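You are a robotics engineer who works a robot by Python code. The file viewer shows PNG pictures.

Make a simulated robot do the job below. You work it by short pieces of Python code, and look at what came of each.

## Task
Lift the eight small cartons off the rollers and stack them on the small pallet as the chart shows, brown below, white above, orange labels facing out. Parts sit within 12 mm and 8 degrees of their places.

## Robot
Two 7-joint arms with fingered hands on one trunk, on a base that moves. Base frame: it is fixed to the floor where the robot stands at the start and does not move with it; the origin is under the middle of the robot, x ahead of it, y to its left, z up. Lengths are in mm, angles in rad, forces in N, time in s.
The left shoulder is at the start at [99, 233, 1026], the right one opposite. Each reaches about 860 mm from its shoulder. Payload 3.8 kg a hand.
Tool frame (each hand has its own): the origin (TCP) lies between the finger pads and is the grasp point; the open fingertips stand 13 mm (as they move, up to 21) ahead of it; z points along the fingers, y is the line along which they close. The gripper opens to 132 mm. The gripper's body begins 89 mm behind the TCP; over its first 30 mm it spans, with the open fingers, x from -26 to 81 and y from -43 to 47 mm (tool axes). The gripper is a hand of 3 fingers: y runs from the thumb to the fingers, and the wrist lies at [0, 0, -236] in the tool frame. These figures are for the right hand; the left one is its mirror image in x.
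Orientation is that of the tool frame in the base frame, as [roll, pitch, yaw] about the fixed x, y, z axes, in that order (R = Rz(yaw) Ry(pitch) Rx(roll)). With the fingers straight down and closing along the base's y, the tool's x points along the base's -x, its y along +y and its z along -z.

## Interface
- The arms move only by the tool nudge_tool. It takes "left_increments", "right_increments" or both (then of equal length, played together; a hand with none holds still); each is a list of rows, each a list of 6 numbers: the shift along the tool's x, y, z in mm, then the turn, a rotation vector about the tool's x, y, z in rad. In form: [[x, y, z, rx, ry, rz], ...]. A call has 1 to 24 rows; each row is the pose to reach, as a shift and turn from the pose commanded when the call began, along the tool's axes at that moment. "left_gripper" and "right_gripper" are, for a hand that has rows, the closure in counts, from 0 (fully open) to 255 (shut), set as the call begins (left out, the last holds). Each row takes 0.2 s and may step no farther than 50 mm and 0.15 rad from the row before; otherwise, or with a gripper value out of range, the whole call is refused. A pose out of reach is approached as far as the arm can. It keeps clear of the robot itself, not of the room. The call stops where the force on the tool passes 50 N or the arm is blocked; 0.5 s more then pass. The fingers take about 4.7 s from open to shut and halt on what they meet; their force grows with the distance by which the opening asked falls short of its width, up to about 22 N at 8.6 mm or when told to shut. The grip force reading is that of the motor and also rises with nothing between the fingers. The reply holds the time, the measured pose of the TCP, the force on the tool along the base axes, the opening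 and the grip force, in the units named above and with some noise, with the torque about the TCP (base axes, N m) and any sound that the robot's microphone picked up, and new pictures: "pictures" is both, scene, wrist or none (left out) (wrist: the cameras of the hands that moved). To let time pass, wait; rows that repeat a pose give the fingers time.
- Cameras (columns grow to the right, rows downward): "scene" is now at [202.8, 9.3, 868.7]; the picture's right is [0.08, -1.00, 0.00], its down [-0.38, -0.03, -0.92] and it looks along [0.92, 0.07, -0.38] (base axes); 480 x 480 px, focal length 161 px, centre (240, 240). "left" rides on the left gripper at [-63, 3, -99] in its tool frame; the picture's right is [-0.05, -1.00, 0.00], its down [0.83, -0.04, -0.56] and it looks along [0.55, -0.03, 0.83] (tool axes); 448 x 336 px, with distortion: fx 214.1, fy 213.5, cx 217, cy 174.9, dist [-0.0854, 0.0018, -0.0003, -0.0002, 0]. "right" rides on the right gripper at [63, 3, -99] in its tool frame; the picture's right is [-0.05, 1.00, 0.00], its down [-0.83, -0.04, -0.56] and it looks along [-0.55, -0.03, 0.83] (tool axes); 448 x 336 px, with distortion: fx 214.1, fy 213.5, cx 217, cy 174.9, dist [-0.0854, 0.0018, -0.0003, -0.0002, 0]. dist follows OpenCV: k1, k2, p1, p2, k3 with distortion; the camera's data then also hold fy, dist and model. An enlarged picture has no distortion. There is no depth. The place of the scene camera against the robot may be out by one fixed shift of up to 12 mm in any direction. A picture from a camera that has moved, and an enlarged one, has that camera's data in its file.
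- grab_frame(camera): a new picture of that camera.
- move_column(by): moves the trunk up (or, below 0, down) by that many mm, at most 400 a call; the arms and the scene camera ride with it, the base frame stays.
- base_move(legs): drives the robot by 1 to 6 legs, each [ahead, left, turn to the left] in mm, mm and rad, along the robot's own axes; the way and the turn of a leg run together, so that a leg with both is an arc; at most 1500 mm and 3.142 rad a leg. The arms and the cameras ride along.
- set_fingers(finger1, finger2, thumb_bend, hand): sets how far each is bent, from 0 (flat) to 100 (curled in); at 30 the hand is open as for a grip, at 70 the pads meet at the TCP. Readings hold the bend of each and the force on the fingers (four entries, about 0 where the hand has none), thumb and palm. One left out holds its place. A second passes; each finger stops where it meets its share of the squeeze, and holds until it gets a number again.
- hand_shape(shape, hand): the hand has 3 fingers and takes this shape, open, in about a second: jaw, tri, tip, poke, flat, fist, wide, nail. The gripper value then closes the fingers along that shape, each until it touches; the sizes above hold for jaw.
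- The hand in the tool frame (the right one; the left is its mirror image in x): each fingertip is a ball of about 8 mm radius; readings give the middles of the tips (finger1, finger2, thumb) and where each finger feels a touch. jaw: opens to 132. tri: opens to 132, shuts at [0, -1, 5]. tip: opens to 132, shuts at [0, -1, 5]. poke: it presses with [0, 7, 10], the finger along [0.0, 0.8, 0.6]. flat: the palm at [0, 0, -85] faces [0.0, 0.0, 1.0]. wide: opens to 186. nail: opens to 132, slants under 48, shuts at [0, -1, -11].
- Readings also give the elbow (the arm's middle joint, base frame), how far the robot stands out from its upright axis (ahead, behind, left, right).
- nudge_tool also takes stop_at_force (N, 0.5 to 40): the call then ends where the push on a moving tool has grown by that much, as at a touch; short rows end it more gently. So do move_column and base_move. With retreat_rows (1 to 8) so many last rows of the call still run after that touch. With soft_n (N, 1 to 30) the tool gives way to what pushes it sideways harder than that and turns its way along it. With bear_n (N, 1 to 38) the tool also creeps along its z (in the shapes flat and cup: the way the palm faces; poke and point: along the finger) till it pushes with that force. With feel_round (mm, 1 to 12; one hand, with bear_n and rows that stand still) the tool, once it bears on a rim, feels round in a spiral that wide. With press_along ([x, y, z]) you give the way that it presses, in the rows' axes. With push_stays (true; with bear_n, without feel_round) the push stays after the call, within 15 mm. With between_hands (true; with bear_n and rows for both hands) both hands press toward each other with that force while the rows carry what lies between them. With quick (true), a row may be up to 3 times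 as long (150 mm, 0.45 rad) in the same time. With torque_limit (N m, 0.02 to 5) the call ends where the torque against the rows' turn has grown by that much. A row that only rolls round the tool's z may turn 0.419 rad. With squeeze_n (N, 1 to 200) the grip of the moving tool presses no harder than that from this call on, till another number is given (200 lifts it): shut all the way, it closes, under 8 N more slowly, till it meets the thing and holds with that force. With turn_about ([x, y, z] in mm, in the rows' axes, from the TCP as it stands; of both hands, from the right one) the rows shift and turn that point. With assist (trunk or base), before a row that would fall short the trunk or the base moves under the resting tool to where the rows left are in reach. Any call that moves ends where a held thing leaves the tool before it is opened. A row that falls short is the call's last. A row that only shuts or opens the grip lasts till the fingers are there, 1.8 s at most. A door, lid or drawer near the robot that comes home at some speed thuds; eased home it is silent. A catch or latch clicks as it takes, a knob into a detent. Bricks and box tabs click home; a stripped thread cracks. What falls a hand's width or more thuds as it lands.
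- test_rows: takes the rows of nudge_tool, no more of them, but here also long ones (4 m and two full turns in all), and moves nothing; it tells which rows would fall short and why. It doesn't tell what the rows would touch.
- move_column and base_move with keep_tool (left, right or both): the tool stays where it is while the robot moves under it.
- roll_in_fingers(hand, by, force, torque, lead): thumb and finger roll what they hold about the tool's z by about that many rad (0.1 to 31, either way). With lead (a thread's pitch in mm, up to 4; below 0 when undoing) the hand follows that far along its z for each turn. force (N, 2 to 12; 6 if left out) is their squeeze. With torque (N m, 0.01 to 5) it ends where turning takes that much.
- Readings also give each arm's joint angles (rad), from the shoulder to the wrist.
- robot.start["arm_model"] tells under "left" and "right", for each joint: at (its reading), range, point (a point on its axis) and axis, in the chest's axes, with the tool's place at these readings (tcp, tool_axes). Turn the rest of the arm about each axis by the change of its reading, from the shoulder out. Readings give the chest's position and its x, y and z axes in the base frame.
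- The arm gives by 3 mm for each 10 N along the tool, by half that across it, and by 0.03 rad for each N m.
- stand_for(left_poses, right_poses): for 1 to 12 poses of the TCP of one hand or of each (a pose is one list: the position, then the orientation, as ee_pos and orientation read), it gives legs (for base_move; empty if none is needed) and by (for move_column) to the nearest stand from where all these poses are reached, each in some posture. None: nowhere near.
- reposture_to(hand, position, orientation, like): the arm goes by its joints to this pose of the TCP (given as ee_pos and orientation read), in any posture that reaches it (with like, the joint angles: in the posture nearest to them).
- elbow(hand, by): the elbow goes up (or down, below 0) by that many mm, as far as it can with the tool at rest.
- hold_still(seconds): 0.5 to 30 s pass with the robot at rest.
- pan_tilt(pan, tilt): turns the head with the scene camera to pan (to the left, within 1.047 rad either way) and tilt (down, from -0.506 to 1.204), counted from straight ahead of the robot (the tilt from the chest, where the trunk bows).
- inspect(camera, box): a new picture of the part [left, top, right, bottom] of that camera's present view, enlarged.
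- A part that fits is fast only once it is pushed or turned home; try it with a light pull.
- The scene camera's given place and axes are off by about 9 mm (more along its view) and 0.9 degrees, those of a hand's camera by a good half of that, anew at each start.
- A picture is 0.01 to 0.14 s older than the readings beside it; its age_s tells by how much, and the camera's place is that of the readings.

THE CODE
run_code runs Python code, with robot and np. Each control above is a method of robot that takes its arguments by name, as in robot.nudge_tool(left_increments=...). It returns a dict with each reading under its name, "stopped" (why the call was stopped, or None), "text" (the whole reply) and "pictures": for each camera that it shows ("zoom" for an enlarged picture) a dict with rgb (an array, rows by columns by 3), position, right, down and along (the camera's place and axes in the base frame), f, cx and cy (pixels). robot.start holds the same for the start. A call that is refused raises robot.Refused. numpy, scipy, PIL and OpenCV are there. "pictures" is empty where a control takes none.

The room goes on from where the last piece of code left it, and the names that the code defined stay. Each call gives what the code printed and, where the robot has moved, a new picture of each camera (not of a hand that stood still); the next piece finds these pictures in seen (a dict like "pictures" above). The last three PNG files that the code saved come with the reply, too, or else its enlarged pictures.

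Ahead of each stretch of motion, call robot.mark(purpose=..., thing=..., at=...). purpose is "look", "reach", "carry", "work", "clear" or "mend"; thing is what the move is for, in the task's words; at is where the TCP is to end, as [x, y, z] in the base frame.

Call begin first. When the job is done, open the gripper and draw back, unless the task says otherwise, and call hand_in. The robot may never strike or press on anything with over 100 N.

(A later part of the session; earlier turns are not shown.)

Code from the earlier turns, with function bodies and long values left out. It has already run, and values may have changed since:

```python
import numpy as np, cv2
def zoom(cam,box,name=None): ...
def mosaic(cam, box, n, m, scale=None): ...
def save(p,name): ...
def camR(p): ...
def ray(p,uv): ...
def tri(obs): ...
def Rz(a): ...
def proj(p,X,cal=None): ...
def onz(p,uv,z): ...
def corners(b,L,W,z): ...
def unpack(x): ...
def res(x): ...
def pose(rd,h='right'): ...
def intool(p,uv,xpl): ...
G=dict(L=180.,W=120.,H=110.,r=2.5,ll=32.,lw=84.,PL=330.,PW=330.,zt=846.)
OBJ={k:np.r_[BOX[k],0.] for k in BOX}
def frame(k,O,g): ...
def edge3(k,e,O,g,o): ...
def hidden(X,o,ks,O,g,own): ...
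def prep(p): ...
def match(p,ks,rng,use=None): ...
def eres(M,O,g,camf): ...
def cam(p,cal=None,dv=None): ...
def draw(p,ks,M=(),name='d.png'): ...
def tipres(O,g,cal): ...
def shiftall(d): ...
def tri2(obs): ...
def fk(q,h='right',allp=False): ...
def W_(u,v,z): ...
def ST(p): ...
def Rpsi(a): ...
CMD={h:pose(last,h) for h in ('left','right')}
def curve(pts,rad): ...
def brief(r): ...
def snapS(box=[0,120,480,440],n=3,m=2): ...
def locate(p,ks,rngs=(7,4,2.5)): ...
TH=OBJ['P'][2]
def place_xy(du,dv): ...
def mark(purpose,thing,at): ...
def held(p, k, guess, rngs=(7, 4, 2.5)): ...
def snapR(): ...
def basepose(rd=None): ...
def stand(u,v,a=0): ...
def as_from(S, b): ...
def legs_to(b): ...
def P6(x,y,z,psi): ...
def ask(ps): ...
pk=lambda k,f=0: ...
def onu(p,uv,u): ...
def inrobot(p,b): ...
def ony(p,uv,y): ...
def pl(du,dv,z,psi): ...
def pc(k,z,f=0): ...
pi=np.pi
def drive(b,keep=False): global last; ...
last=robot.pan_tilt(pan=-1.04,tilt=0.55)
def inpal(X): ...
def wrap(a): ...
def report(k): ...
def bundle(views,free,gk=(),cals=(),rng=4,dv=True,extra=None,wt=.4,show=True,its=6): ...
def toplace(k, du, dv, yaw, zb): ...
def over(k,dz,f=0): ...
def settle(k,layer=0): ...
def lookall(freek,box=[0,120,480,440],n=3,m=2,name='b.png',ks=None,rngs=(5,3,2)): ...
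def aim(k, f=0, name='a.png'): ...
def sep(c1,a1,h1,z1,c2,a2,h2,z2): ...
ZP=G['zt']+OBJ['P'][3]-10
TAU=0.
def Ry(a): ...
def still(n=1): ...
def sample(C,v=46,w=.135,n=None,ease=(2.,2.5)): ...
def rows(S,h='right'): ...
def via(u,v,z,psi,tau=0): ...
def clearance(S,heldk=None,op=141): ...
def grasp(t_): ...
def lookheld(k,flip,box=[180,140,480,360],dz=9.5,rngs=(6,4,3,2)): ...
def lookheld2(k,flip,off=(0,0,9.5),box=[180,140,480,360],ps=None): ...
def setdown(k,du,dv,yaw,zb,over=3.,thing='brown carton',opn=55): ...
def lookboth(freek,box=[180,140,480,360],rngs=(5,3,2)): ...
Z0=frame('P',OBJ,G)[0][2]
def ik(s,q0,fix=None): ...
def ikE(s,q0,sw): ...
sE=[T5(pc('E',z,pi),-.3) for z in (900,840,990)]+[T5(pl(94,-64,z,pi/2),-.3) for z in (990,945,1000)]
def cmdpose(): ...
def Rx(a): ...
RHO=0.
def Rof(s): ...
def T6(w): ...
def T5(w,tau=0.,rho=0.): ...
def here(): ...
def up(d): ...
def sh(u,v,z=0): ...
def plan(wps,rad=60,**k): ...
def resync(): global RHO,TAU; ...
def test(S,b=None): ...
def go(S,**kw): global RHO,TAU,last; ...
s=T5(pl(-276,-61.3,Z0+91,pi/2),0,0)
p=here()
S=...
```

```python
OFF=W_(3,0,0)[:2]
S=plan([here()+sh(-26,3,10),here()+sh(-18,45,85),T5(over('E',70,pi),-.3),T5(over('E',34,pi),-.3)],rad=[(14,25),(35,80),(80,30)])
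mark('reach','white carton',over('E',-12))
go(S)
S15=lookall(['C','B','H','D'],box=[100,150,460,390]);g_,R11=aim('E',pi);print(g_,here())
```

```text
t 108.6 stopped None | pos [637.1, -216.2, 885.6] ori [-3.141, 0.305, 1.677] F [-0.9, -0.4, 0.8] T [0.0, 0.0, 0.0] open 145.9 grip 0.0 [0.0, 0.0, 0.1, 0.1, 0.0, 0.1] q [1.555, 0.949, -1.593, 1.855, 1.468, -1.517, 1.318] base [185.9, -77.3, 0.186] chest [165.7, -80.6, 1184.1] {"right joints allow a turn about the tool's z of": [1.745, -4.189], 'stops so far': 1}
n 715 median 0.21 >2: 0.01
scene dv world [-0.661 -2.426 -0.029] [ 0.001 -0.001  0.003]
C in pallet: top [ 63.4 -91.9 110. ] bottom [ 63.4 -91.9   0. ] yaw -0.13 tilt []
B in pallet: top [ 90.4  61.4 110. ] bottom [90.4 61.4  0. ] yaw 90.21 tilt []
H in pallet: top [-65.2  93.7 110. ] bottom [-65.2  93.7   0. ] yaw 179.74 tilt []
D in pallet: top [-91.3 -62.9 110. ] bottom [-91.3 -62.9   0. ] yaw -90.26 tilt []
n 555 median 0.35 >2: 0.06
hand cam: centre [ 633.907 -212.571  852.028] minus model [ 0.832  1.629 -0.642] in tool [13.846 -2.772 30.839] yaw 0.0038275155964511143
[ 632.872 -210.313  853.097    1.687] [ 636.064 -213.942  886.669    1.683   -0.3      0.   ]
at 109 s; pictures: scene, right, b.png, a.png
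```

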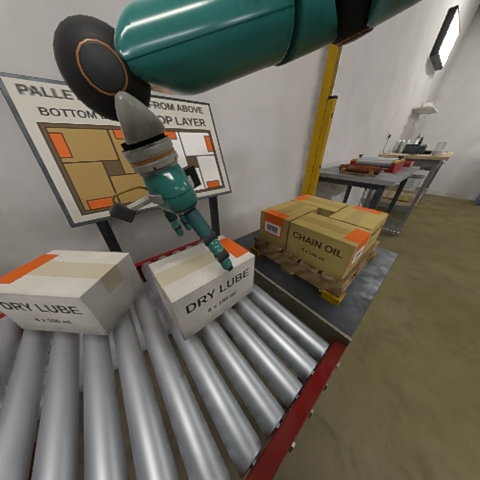

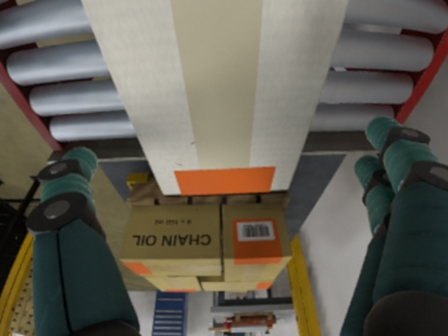

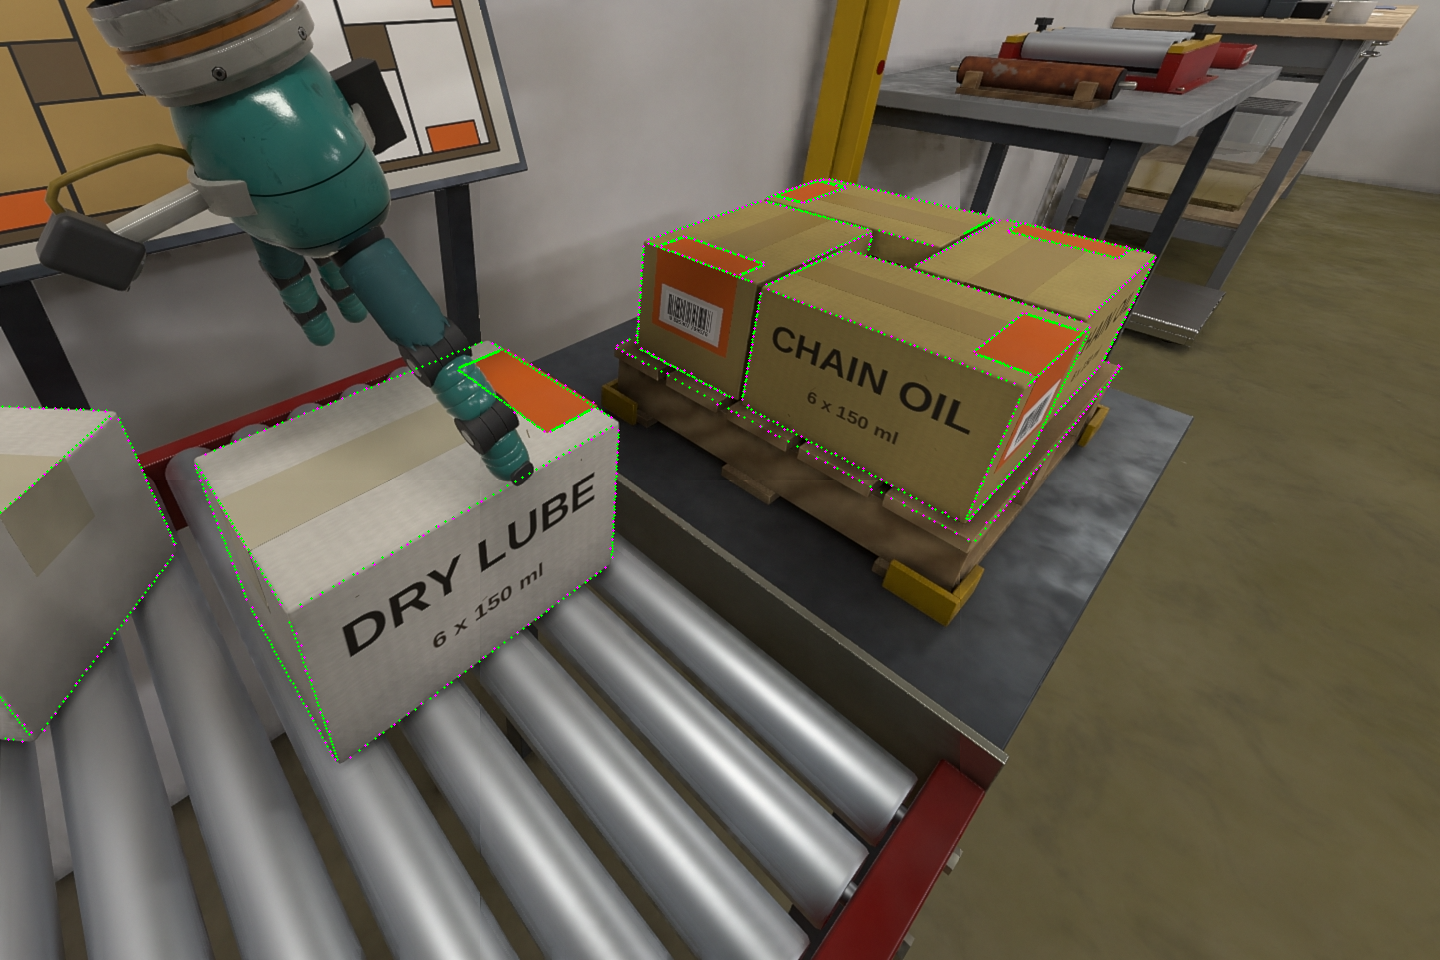

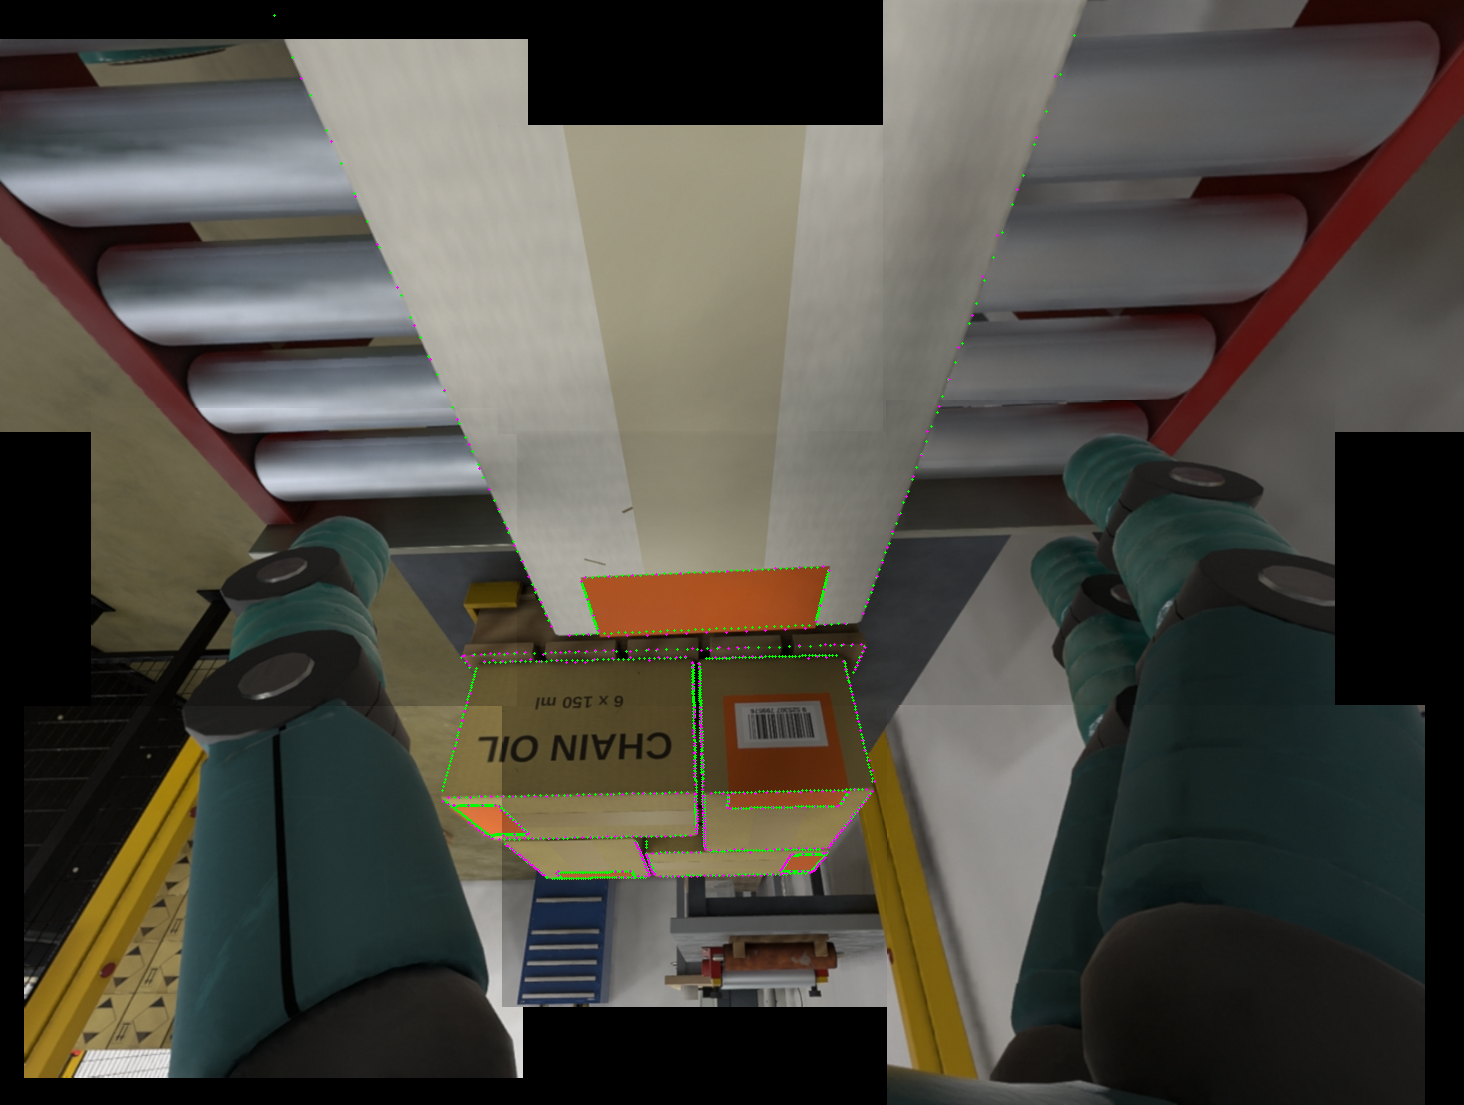

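```python
for k,(a,b,c_) in dict(C=(62.1,-93,-.3),B=(90,61.3,90.2),H=(-65.8,93.8,179.65),D=(-92.6,-62.5,-90.3)).items(): OBJ[k][:3]=np.r_[place_xy(a,b),TH+np.radians(c_)]
ok=grasp([632.3,-210.8,841,1.686]);print(ok)
if ok and last['right_ee_pos'][2]<845:
    mark('carry','white carton',pl(92.5,-62.5,ZP+110,pi/2))
    S=plan([here()+up(148),T5(pl(96,-58,ZP+110+26,pi/2),-.3)],rad=[(45,70)],v=42)
    cl=clearance(S,'E',118);print(len(S),cl)
    if min(cl.values())>18:
        go(S);_,R12=lookheld2('E',pi,(1,-1,10),box=[120,140,420,340])
```

```text
t 109.9 stopped None | pos [632.5, -212.7, 838.9] ori [3.14, 0.305, 1.68] F [-0.3, 0.8, 0.5] T [0.0, -0.03, 0.0] open 145.9 grip 0.0 [0.0, 0.0, 0.1, 0.0, 0.0, 0.0] q [1.48, 0.892, -1.625, 1.815, 1.388, -1.464, 1.346] base [185.9, -77.3, 0.186] chest [165.7, -80.6, 1184.1] {"right joints allow a turn about the tool's z of": [1.745, -4.363], 'stops so far': 1}
t 112.2 stopped None | pos [631.8, -212.8, 841.4] ori [-3.139, 0.304, 1.677] F [0.6, 0.4, 1.0] T [0.01, 0.12, -0.05] open 118.2 grip 22.2 [9.8, 9.6, 0.1, 0.0, 19.4, 0.0] q [1.48, 0.894, -1.623, 1.815, 1.393, -1.464, 1.344] base [185.9, -77.3, 0.186] chest [165.6, -80.6, 1184.1] {'left_mean force': [-0.03, -0.09, -0.06], 'right_mean force': [0.35, -0.04, 0.26], 'right_touch': [[11.1, 61.0, 3.4], [-12.1, 61.0, 1.8], [0.0, -56.6, 3.1]], "right joints allow a turn about the tool's z of": [1.745, -4.363], 'stops so far': 1}
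True
18 {'B': 25.0, 'C': 25.0, 'D': 50.9, 'H': 26.6, 'plate': 45.8}
t 117.1 stopped None | pos [739.5, -711.1, 975.2] ori [3.136, 0.3, 1.653] F [-0.5, 0.1, -8.7] T [0.04, -0.01, 0.0] open 117.2 grip 22.1 [10.5, 10.1, 0.0, 0.1, 20.6, 0.1] q [1.401, 1.511, -1.583, 0.888, 1.66, -1.321, -0.201] base [185.9, -77.3, 0.186] chest [166.9, -80.9, 1184.5] {'right_touch': [[10.8, 61.7, 4.6], [-11.8, 61.1, 3.5], [-0.8, -56.3, 1.1]], "right joints allow a turn about the tool's z of": [3.142, -2.793], 'stops so far': 1}
in hand: top centre - tcp [ 1.866 -1.284 10.336] yaw off 0.0071760111597565235 tilt [ 0.011 -0.006]
E in pallet: top [ 94.4 -59.3 243.7] bottom [ 95.7 -59.9 133.7] yaw -89.82 tilt [ 0.66 -0.33]
n 751 median 0.23 >2: 0.03
hand dv world [-3.772 -2.971  0.58 ] [-0.002  0.003  0.   ] | top centre - tcp (u,v,z) [-2.108 -4.315 11.011] sd [0.669 0.854 0.003 0.459] tcp [ 92.58  -58.026 233.333] cmd [ 96. -58. 236.]
E in pallet: top [ 90.5 -62.3 244.3] bottom [ 91.4 -63.1 134.4] yaw -89.8 tilt [ 0.46 -0.41]
at 117 s; pictures: scene, right, b.png, a.png
```

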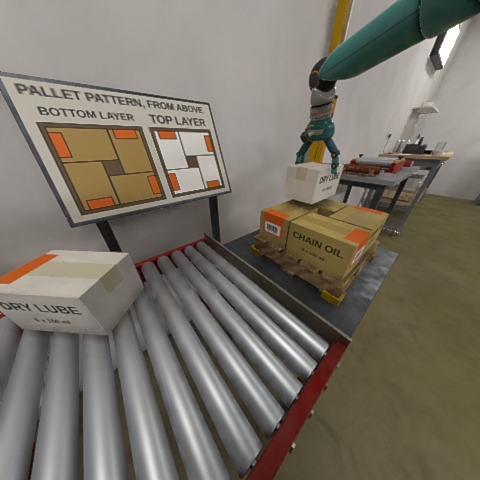

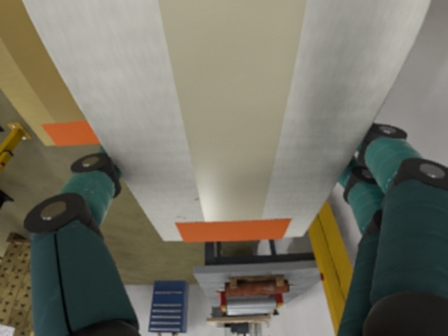

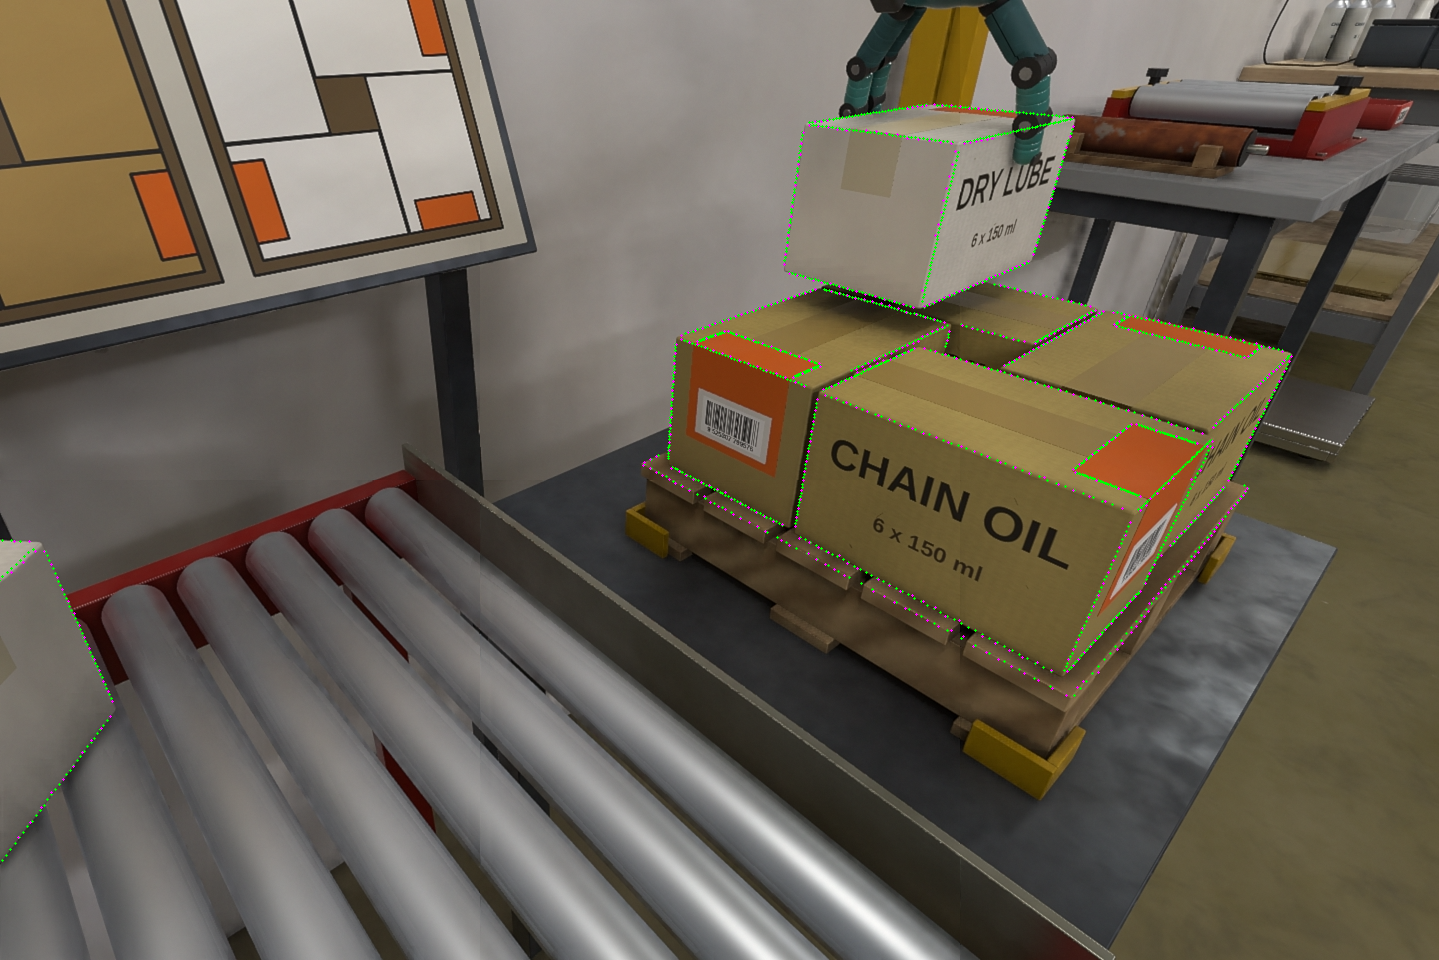

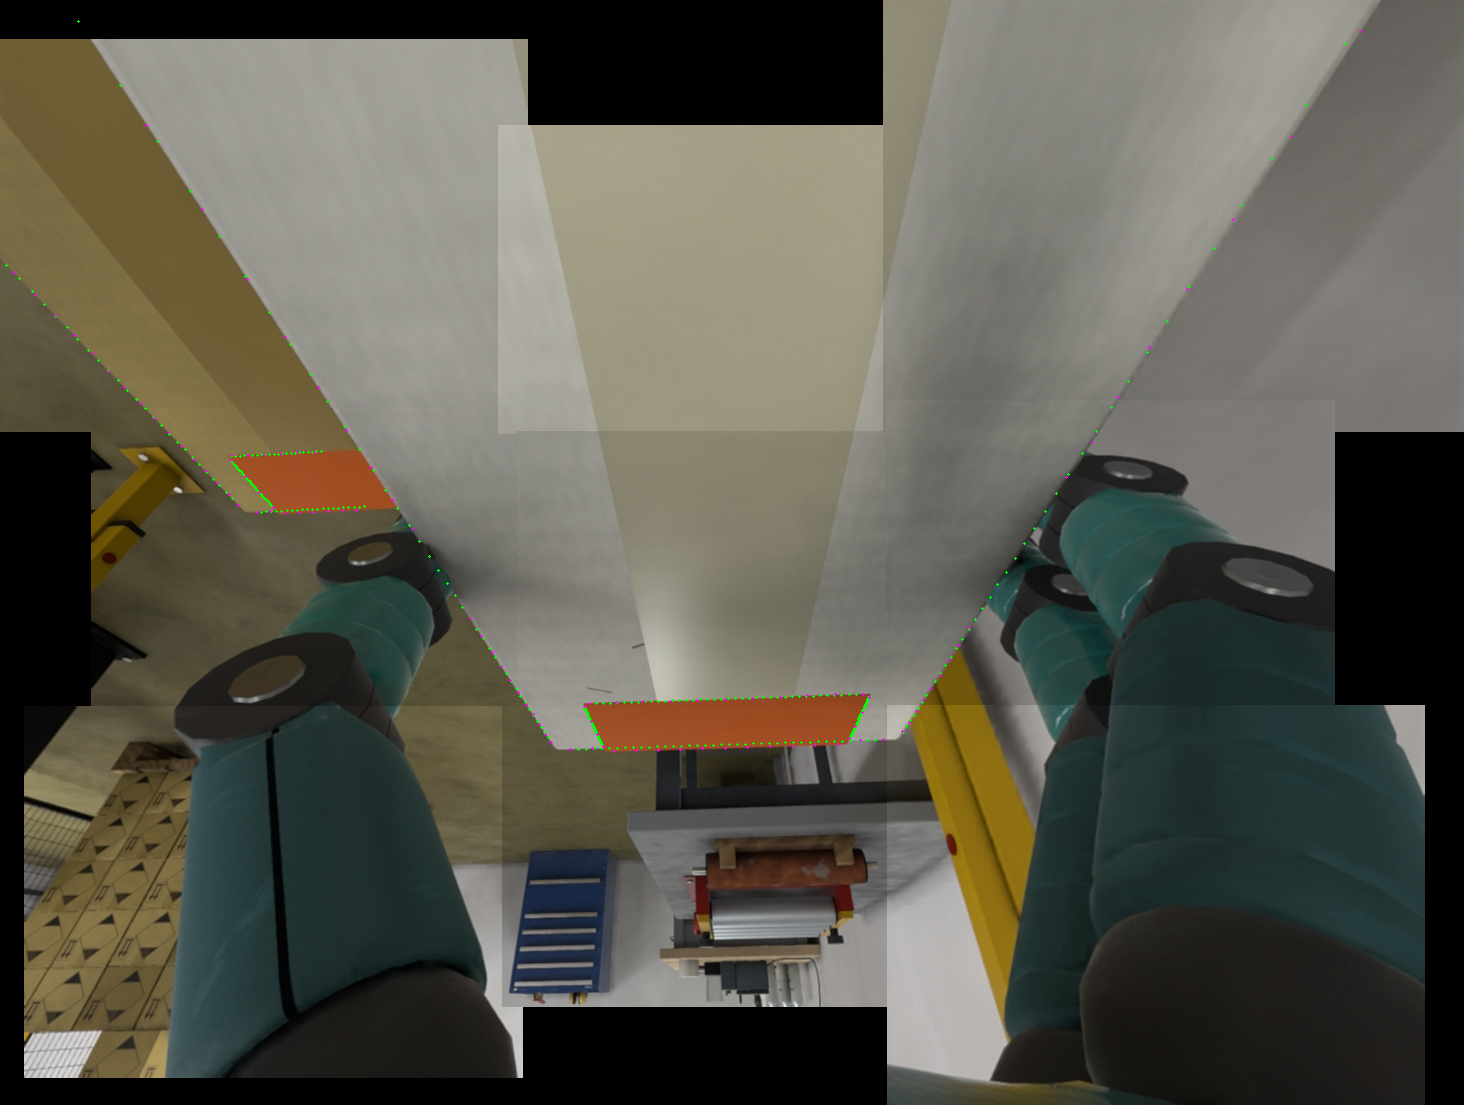

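```python
def setdown(k,du,dv,yaw,zb,over=3.,thing='white carton',opn=55,fz=-5):
    c,R=frame(k,OBJ,G);zexp=last['right_ee_pos'][2]-(inpal(c)[2]-110-zb)
    t_=T5(toplace(k,du,dv,yaw,zb-over),TAU,RHO);p=here()
    S=p+np.outer([.08,.2,.36,.54,.72,.88,1.],t_-p);S[:,[0,1,3]]=(p+np.outer([.28,.58,.85,1,1,1,1],t_-p))[:,[0,1,3]]
    go(S,stop_at_force=12);print('z expected',zexp)
    if last['right_force'][2]>fz and abs(last['right_ee_pos'][2]-zexp)<4:
        mark('clear',thing,CMD['right'][0]+[0,0,50])
        go(still(1),right_gripper=opn)
        OBJ[k][:3]=np.r_[place_xy(du,dv),TH+yaw];settle(k,round(zb/110));return True
    return False
ok=setdown('E',93.5,-62.8,-pi/2,110);print(ok)
if ok:
    tv=lookboth(['E'],box=[120,140,420,340])
    OFF=np.zeros(2)
    S=plan([here()+up(62),via(600,-330,1000,pi/2,-.1),via(560,-20,940,pi/2,.08),T5(over('A',62,pi),.17),T5(over('A',34,pi),.17)],rad=[(32,90),150,120,(60,26)],v=49.8,ease=(1.6,1.8))
    print(len(S),clearance(S,None,143),test(S[:24]))
    print(test(list(S[::2])+[S[-1],T5(over('A',-12,pi),.17)]))
```

```text
t 118.7 stopped None | pos [743.5, -710.4, 952.1] ori [3.138, 0.302, 1.654] F [1.0, -0.1, -2.6] T [-0.01, 0.24, -0.05] open 117.1 grip 22.4 [10.5, 10.2, 0.0, 0.1, 20.1, 0.0] q [1.349, 1.466, -1.576, 0.841, 1.672, -1.279, -0.208] base [185.9, -77.3, 0.186] chest [166.5, -80.5, 1184.5] {'right_touch': [[11.0, 61.2, 4.0], [-12.1, 61.5, 2.5], [-0.4, -56.6, 0.8]], "right joints allow a turn about the tool's z of": [3.142, -2.793], 'stops so far': 1}
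z expected 950.8563900715598
t 121.9 stopped None | pos [741.7, -711.8, 959.1] ori [-3.141, 0.3, 1.655] F [-1.0, 0.6, -1.2] T [0.0, -0.01, -0.01] open 144.1 grip 0.1 [0.0, 0.0, 0.0, 0.0, 0.1, 0.0] q [1.36, 1.473, -1.569, 0.843, 1.665, -1.299, -0.211] base [185.9, -77.3, 0.186] chest [165.4, -80.0, 1184.5] {'left_mean force': [0.05, 0.2, -0.1], 'right_mean force': [0.0, 0.19, -1.16], "right joints allow a turn about the tool's z of": [3.142, -2.793], 'stops so far': 1}
True
n 694 median 0.24 >2: 0.02
tcp seen [ 90.399 -62.483 217.423] read [ 94.711 -58.914 217.233] cmd [ 98.134 -57.674 208.65 ]
E in pallet: top [ 93.9 -60.2 220. ] bottom [ 93.9 -60.2 110. ] yaw -89.88 tilt []
24 {'A': 23.9, 'E': 7.2} every row is in reach
every row is in reach
at 122 s; pictures: scene, right, left, b.png, a.png
```

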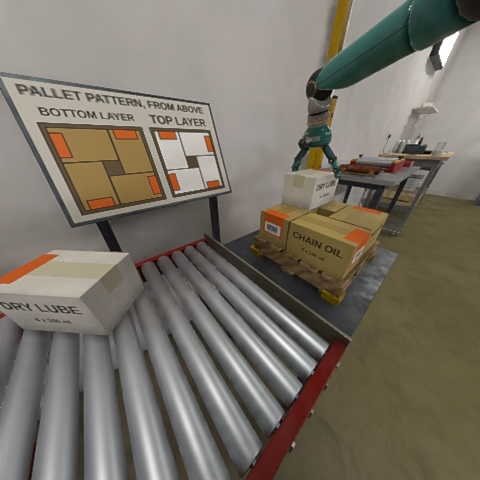

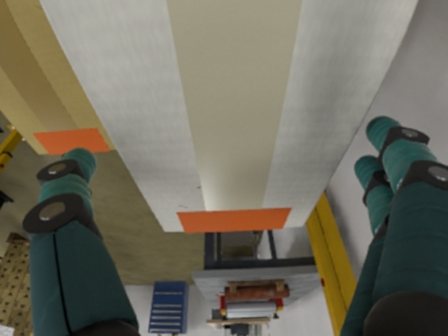

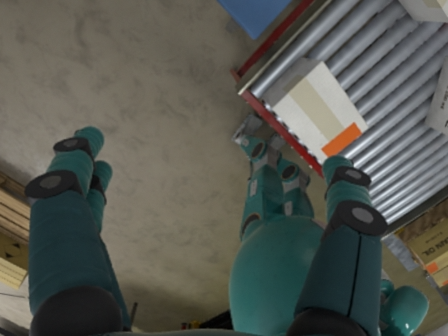

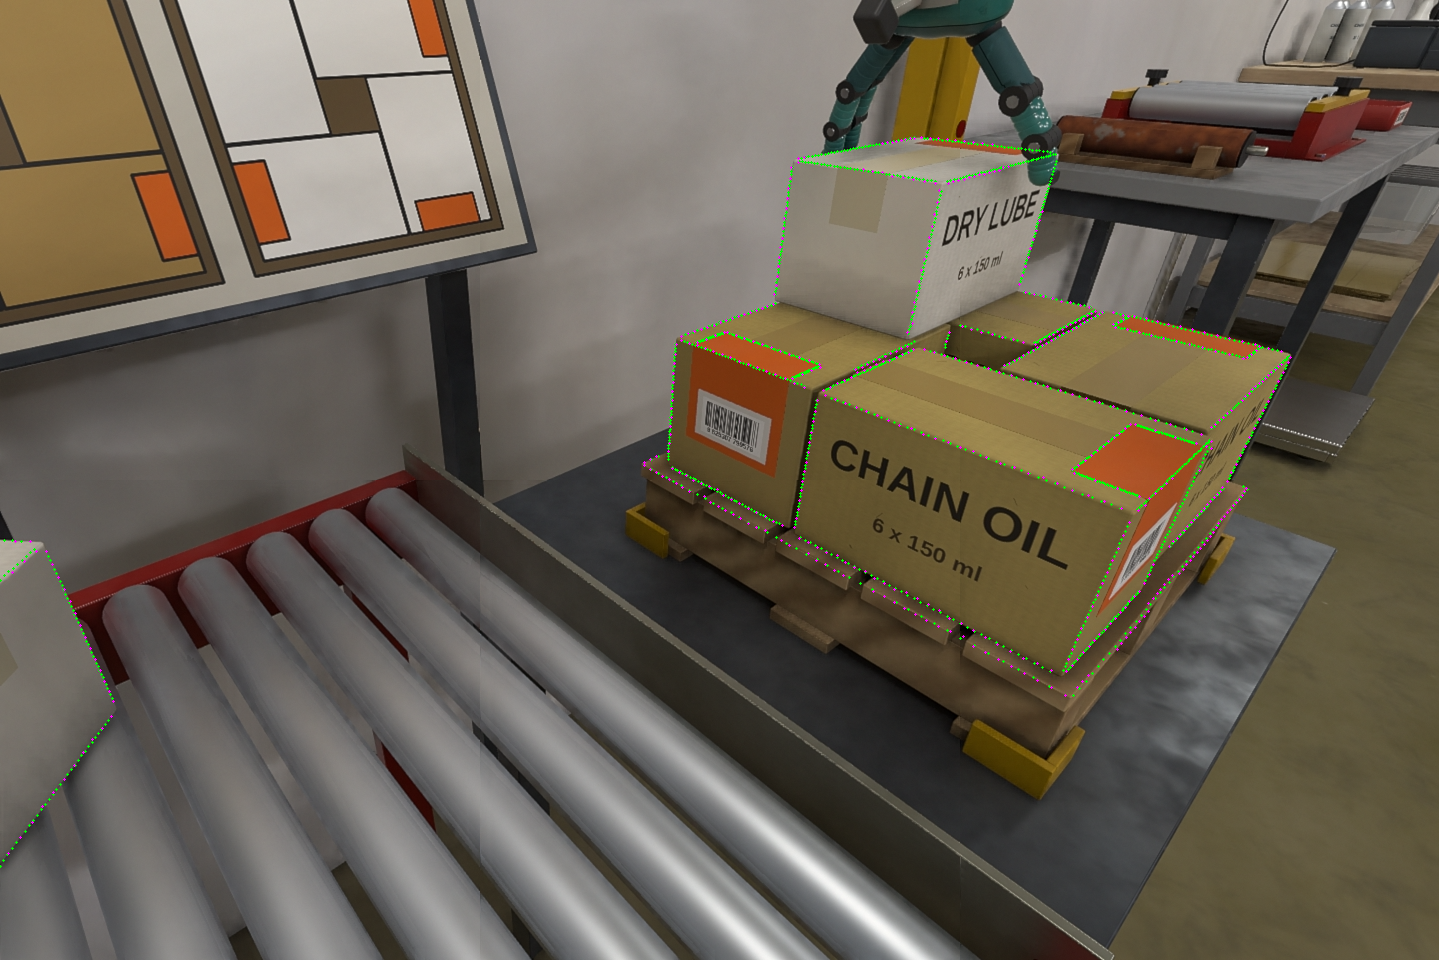

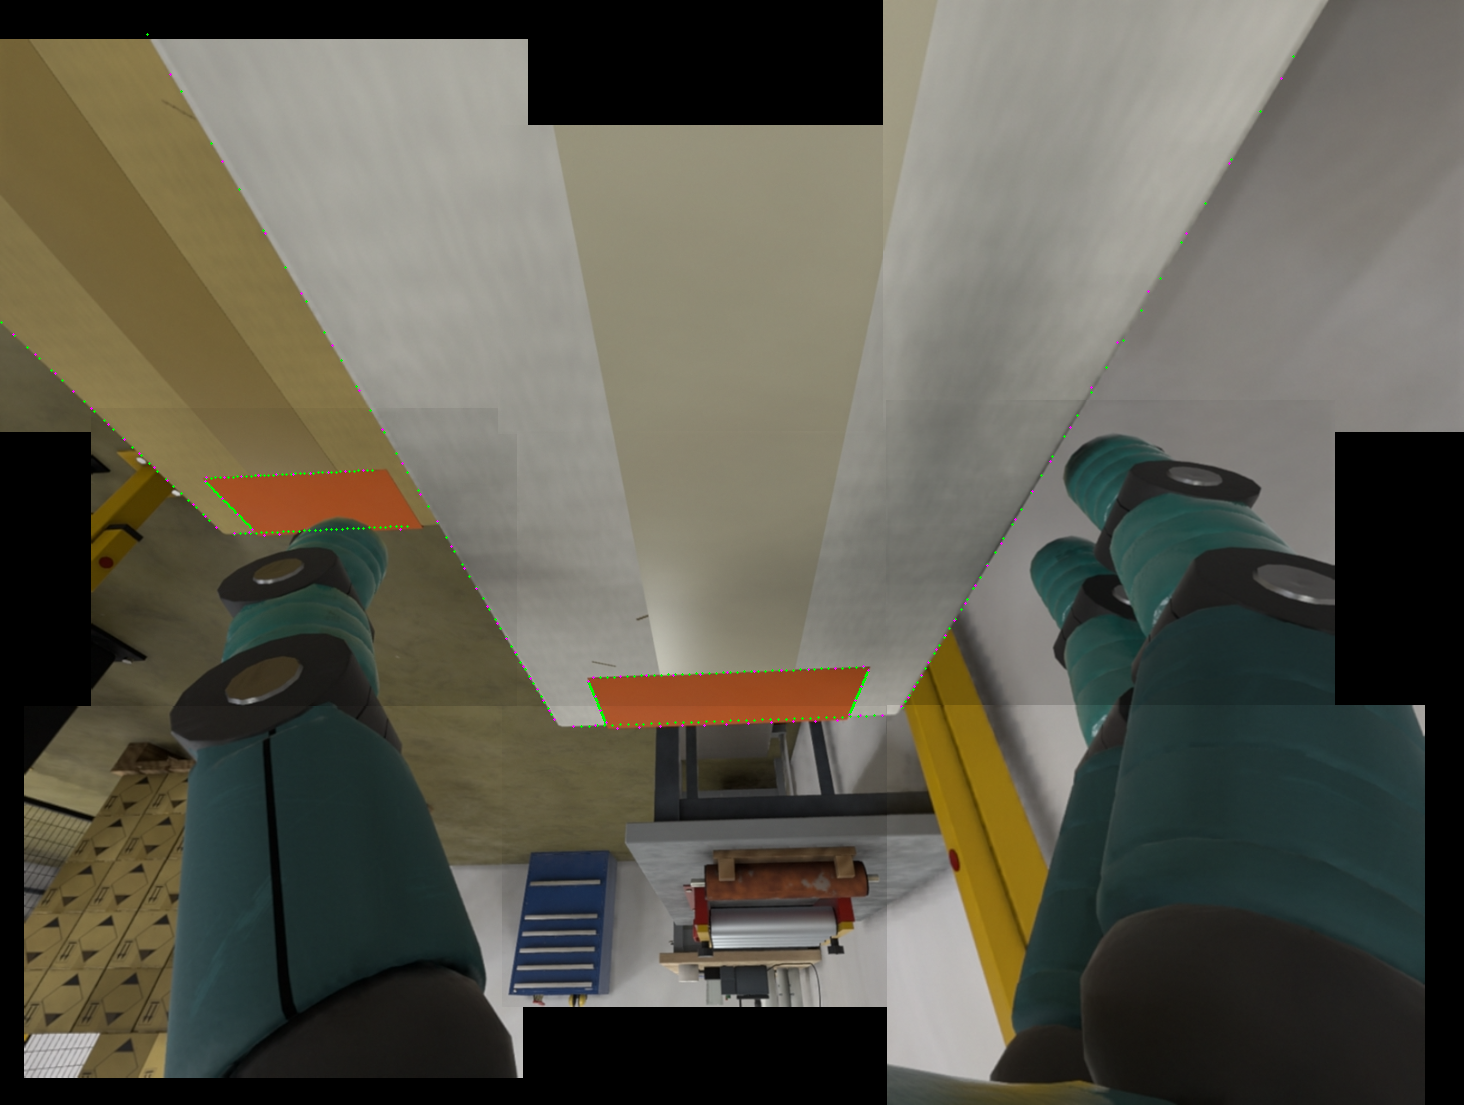

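```python
mark('reach','white carton',over('A',-12))
go(S)
g_,R13=aim('A',pi);print(g_,here())
```

```text
t 127.7 stopped None | pos [421.2, 253.6, 884.6] ori [-3.141, -0.169, 1.642] F [-0.1, 0.8, -0.6] T [0.01, 0.03, -0.02] open 144.1 grip 0.0 [0.0, 0.0, 0.0, 0.1, 0.0, 0.1] q [1.768, -0.183, -1.449, 1.143, 1.541, -1.215, 1.792] base [185.9, -77.3, 0.186] chest [165.9, -80.0, 1184.3] {"right joints allow a turn about the tool's z of": [1.222, -4.712], 'stops so far': 1}
n 91 median 0.53 >2: 0.22
hand cam: centre [418.735 253.704 852.653] minus model [-3.218 -1.898 -0.017] in tool [-5.098 -2.433 31.54 ] yaw 0.009573278207501978
[419.488 255.706 854.722   1.658] [421.953 255.602 886.669   1.649   0.17    0.   ]
at 128 s; pictures: scene, right, a.png
```

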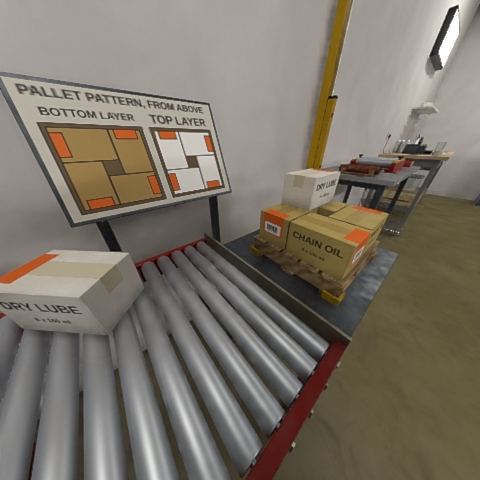

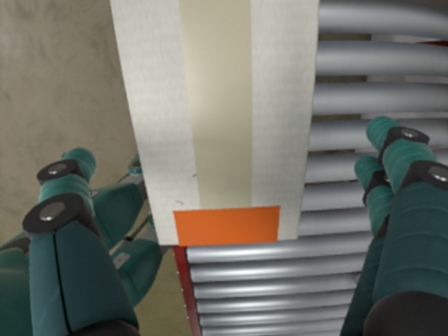

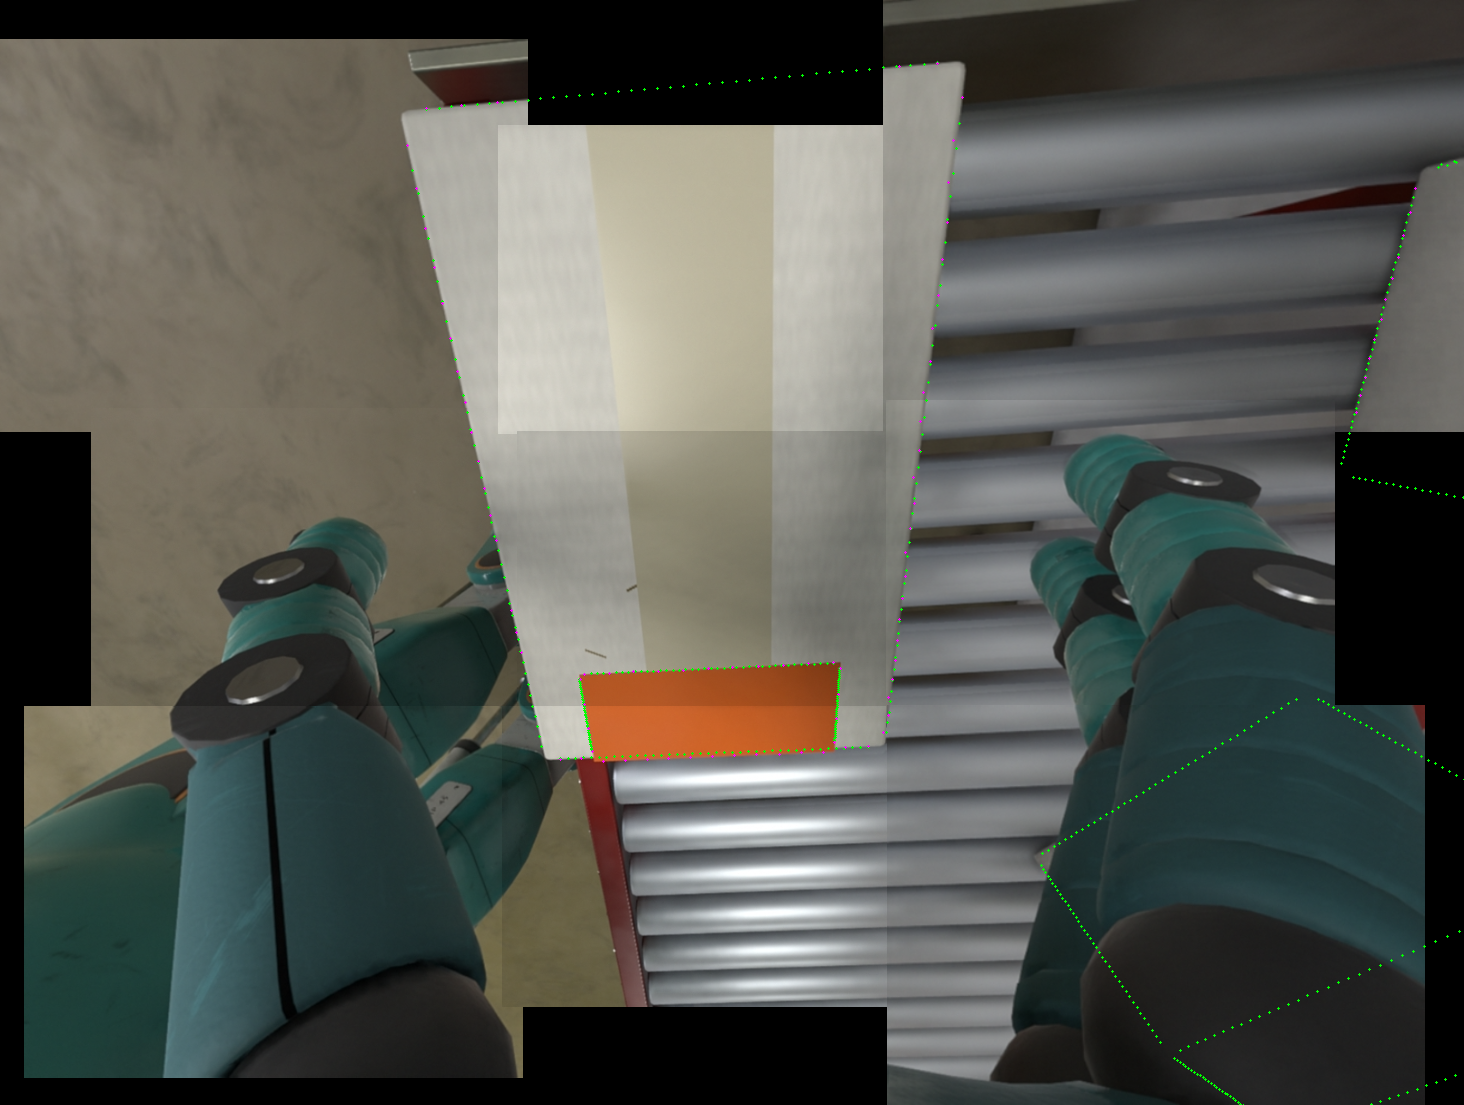

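```python
ok=grasp([418.3,255.2,840.5,1.656]);print(ok)
S=plan([here()+up(70),via(555,-60,975,pi/2-.1,.17),T5(pl(-76,-90,ZP+110+27,0),.17)],rad=[(45,70),150],v=49.5,ease=(2.2,2))
cl=clearance(S,'A',118);print(len(S),cl,test(S[:24]),test(list(S[::2])+[S[-1],T5(pl(-58,-90,ZP+105,0),.17)]))
```

```text
t 129.0 stopped None | pos [417.7, 253.1, 838.2] ori [-3.139, -0.17, 1.65] F [0.6, -0.4, -1.2] T [0.0, -0.01, -0.01] open 144.1 grip 0.1 [0.0, 0.0, 0.0, 0.0, 0.0, 0.1] q [1.693, -0.227, -1.529, 1.093, 1.508, -1.143, 1.772] base [185.9, -77.3, 0.186] chest [165.5, -80.1, 1184.6] {"right joints allow a turn about the tool's z of": [1.222, -4.712], 'stops so far': 1}
t 131.1 stopped None | pos [418.6, 252.6, 840.3] ori [-3.137, -0.171, 1.652] F [1.3, 0.4, 0.1] T [0.0, -0.01, 0.02] open 114.7 grip 21.7 [11.2, 10.6, 0.1, 0.1, 21.2, 0.0] q [1.693, -0.225, -1.527, 1.093, 1.511, -1.145, 1.77] base [185.9, -77.3, 0.186] chest [165.5, -80.2, 1184.6] {'left_mean force': [-0.08, -0.12, -0.03], 'right_mean force': [0.67, 0.1, 0.12], 'right_touch': [[11.2, 60.2, 4.3], [-12.9, 60.2, 6.0], [0.1, -59.0, 0.0]], "right joints allow a turn about the tool's z of": [1.222, -4.712], 'stops so far': 1}
True
25 {'B': 24.7, 'C': 25.5, 'D': 24.9, 'E': -2.5, 'G': 30.5, 'H': 24.2} every row is in reach every row is in reach
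at 131 s; pictures: scene, right
```

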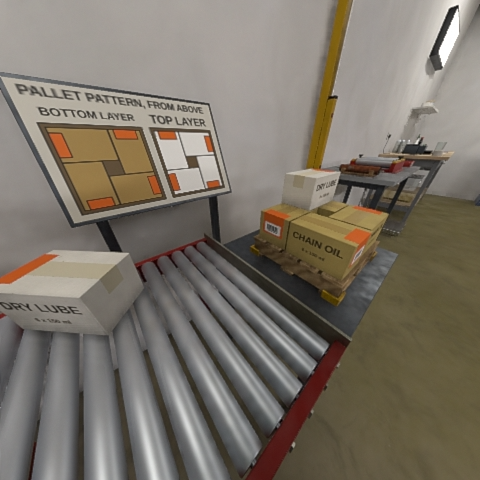

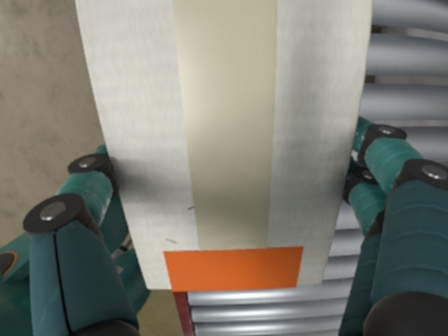

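```python
zc=ZP+110+27
S=plan([here()+up(60),via(548,-70,960,pi/2-.12,.17),T5(pl(-105,230,zc+2,.3),.17),T5(pl(-84,-84,zc,0),.17)],rad=[(42,70),150,120],v=49.8,ease=(2,1.8))
cl=clearance(S,'A',118);print(len(S),cl)
if len(S)<=24 and min(cl.values())>20:
    mark('carry','white carton',pl(-62,-93,ZP+110,0))
    go(S);_,R14=lookheld2('A',pi,(0,0,11),box=[120,140,420,340])
```

```text
24 {'B': 35.6, 'C': 26.0, 'D': 26.0, 'E': 27.8, 'G': 33.5, 'H': 26.0}
t 137.6 stopped None | pos [566.0, -754.4, 977.6] ori [3.139, -0.174, 0.083] F [-0.3, 0.2, -8.6] T [0.02, 0.01, -0.04] open 113.3 grip 22.1 [11.7, 10.3, 0.1, 0.0, 22.1, 0.0] q [0.859, 2.08, -1.421, 1.312, 2.321, -1.018, 0.96] base [185.9, -77.3, 0.186] chest [165.8, -82.0, 1185.8] {'right_touch': [[10.6, 58.6, 5.0], [-11.8, 59.2, 5.5], [-0.8, -58.6, -2.6]], "right joints allow a turn about the tool's z of": [2.094, -4.014], 'stops so far': 1}
in hand: top centre - tcp [-1.518  0.613 12.104] yaw off 0.00038355699524217357 tilt [0.002 0.016]
A in pallet: top [-85.5 -85.6 247.8] bottom [-83.8 -85.8 137.9] yaw 179.83 tilt [0.09 0.92]
n 793 median 0.24 >2: 0.02
hand dv world [-2.905 -1.141  1.162] [-0.003  0.002  0.004] | top centre - tcp (u,v,z) [-4.613 -1.117 13.399] sd [0.486 0.754 0.002 0.414] tcp [-84.007 -86.21  235.733] cmd [-84. -84. 237.]
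A in pallet: top [-88.6 -87.3 249.1] bottom [-87.1 -87.2 139.1] yaw -179.97 tilt [-0.04  0.8 ]
at 138 s; pictures: scene, right, b.png, a.png
```

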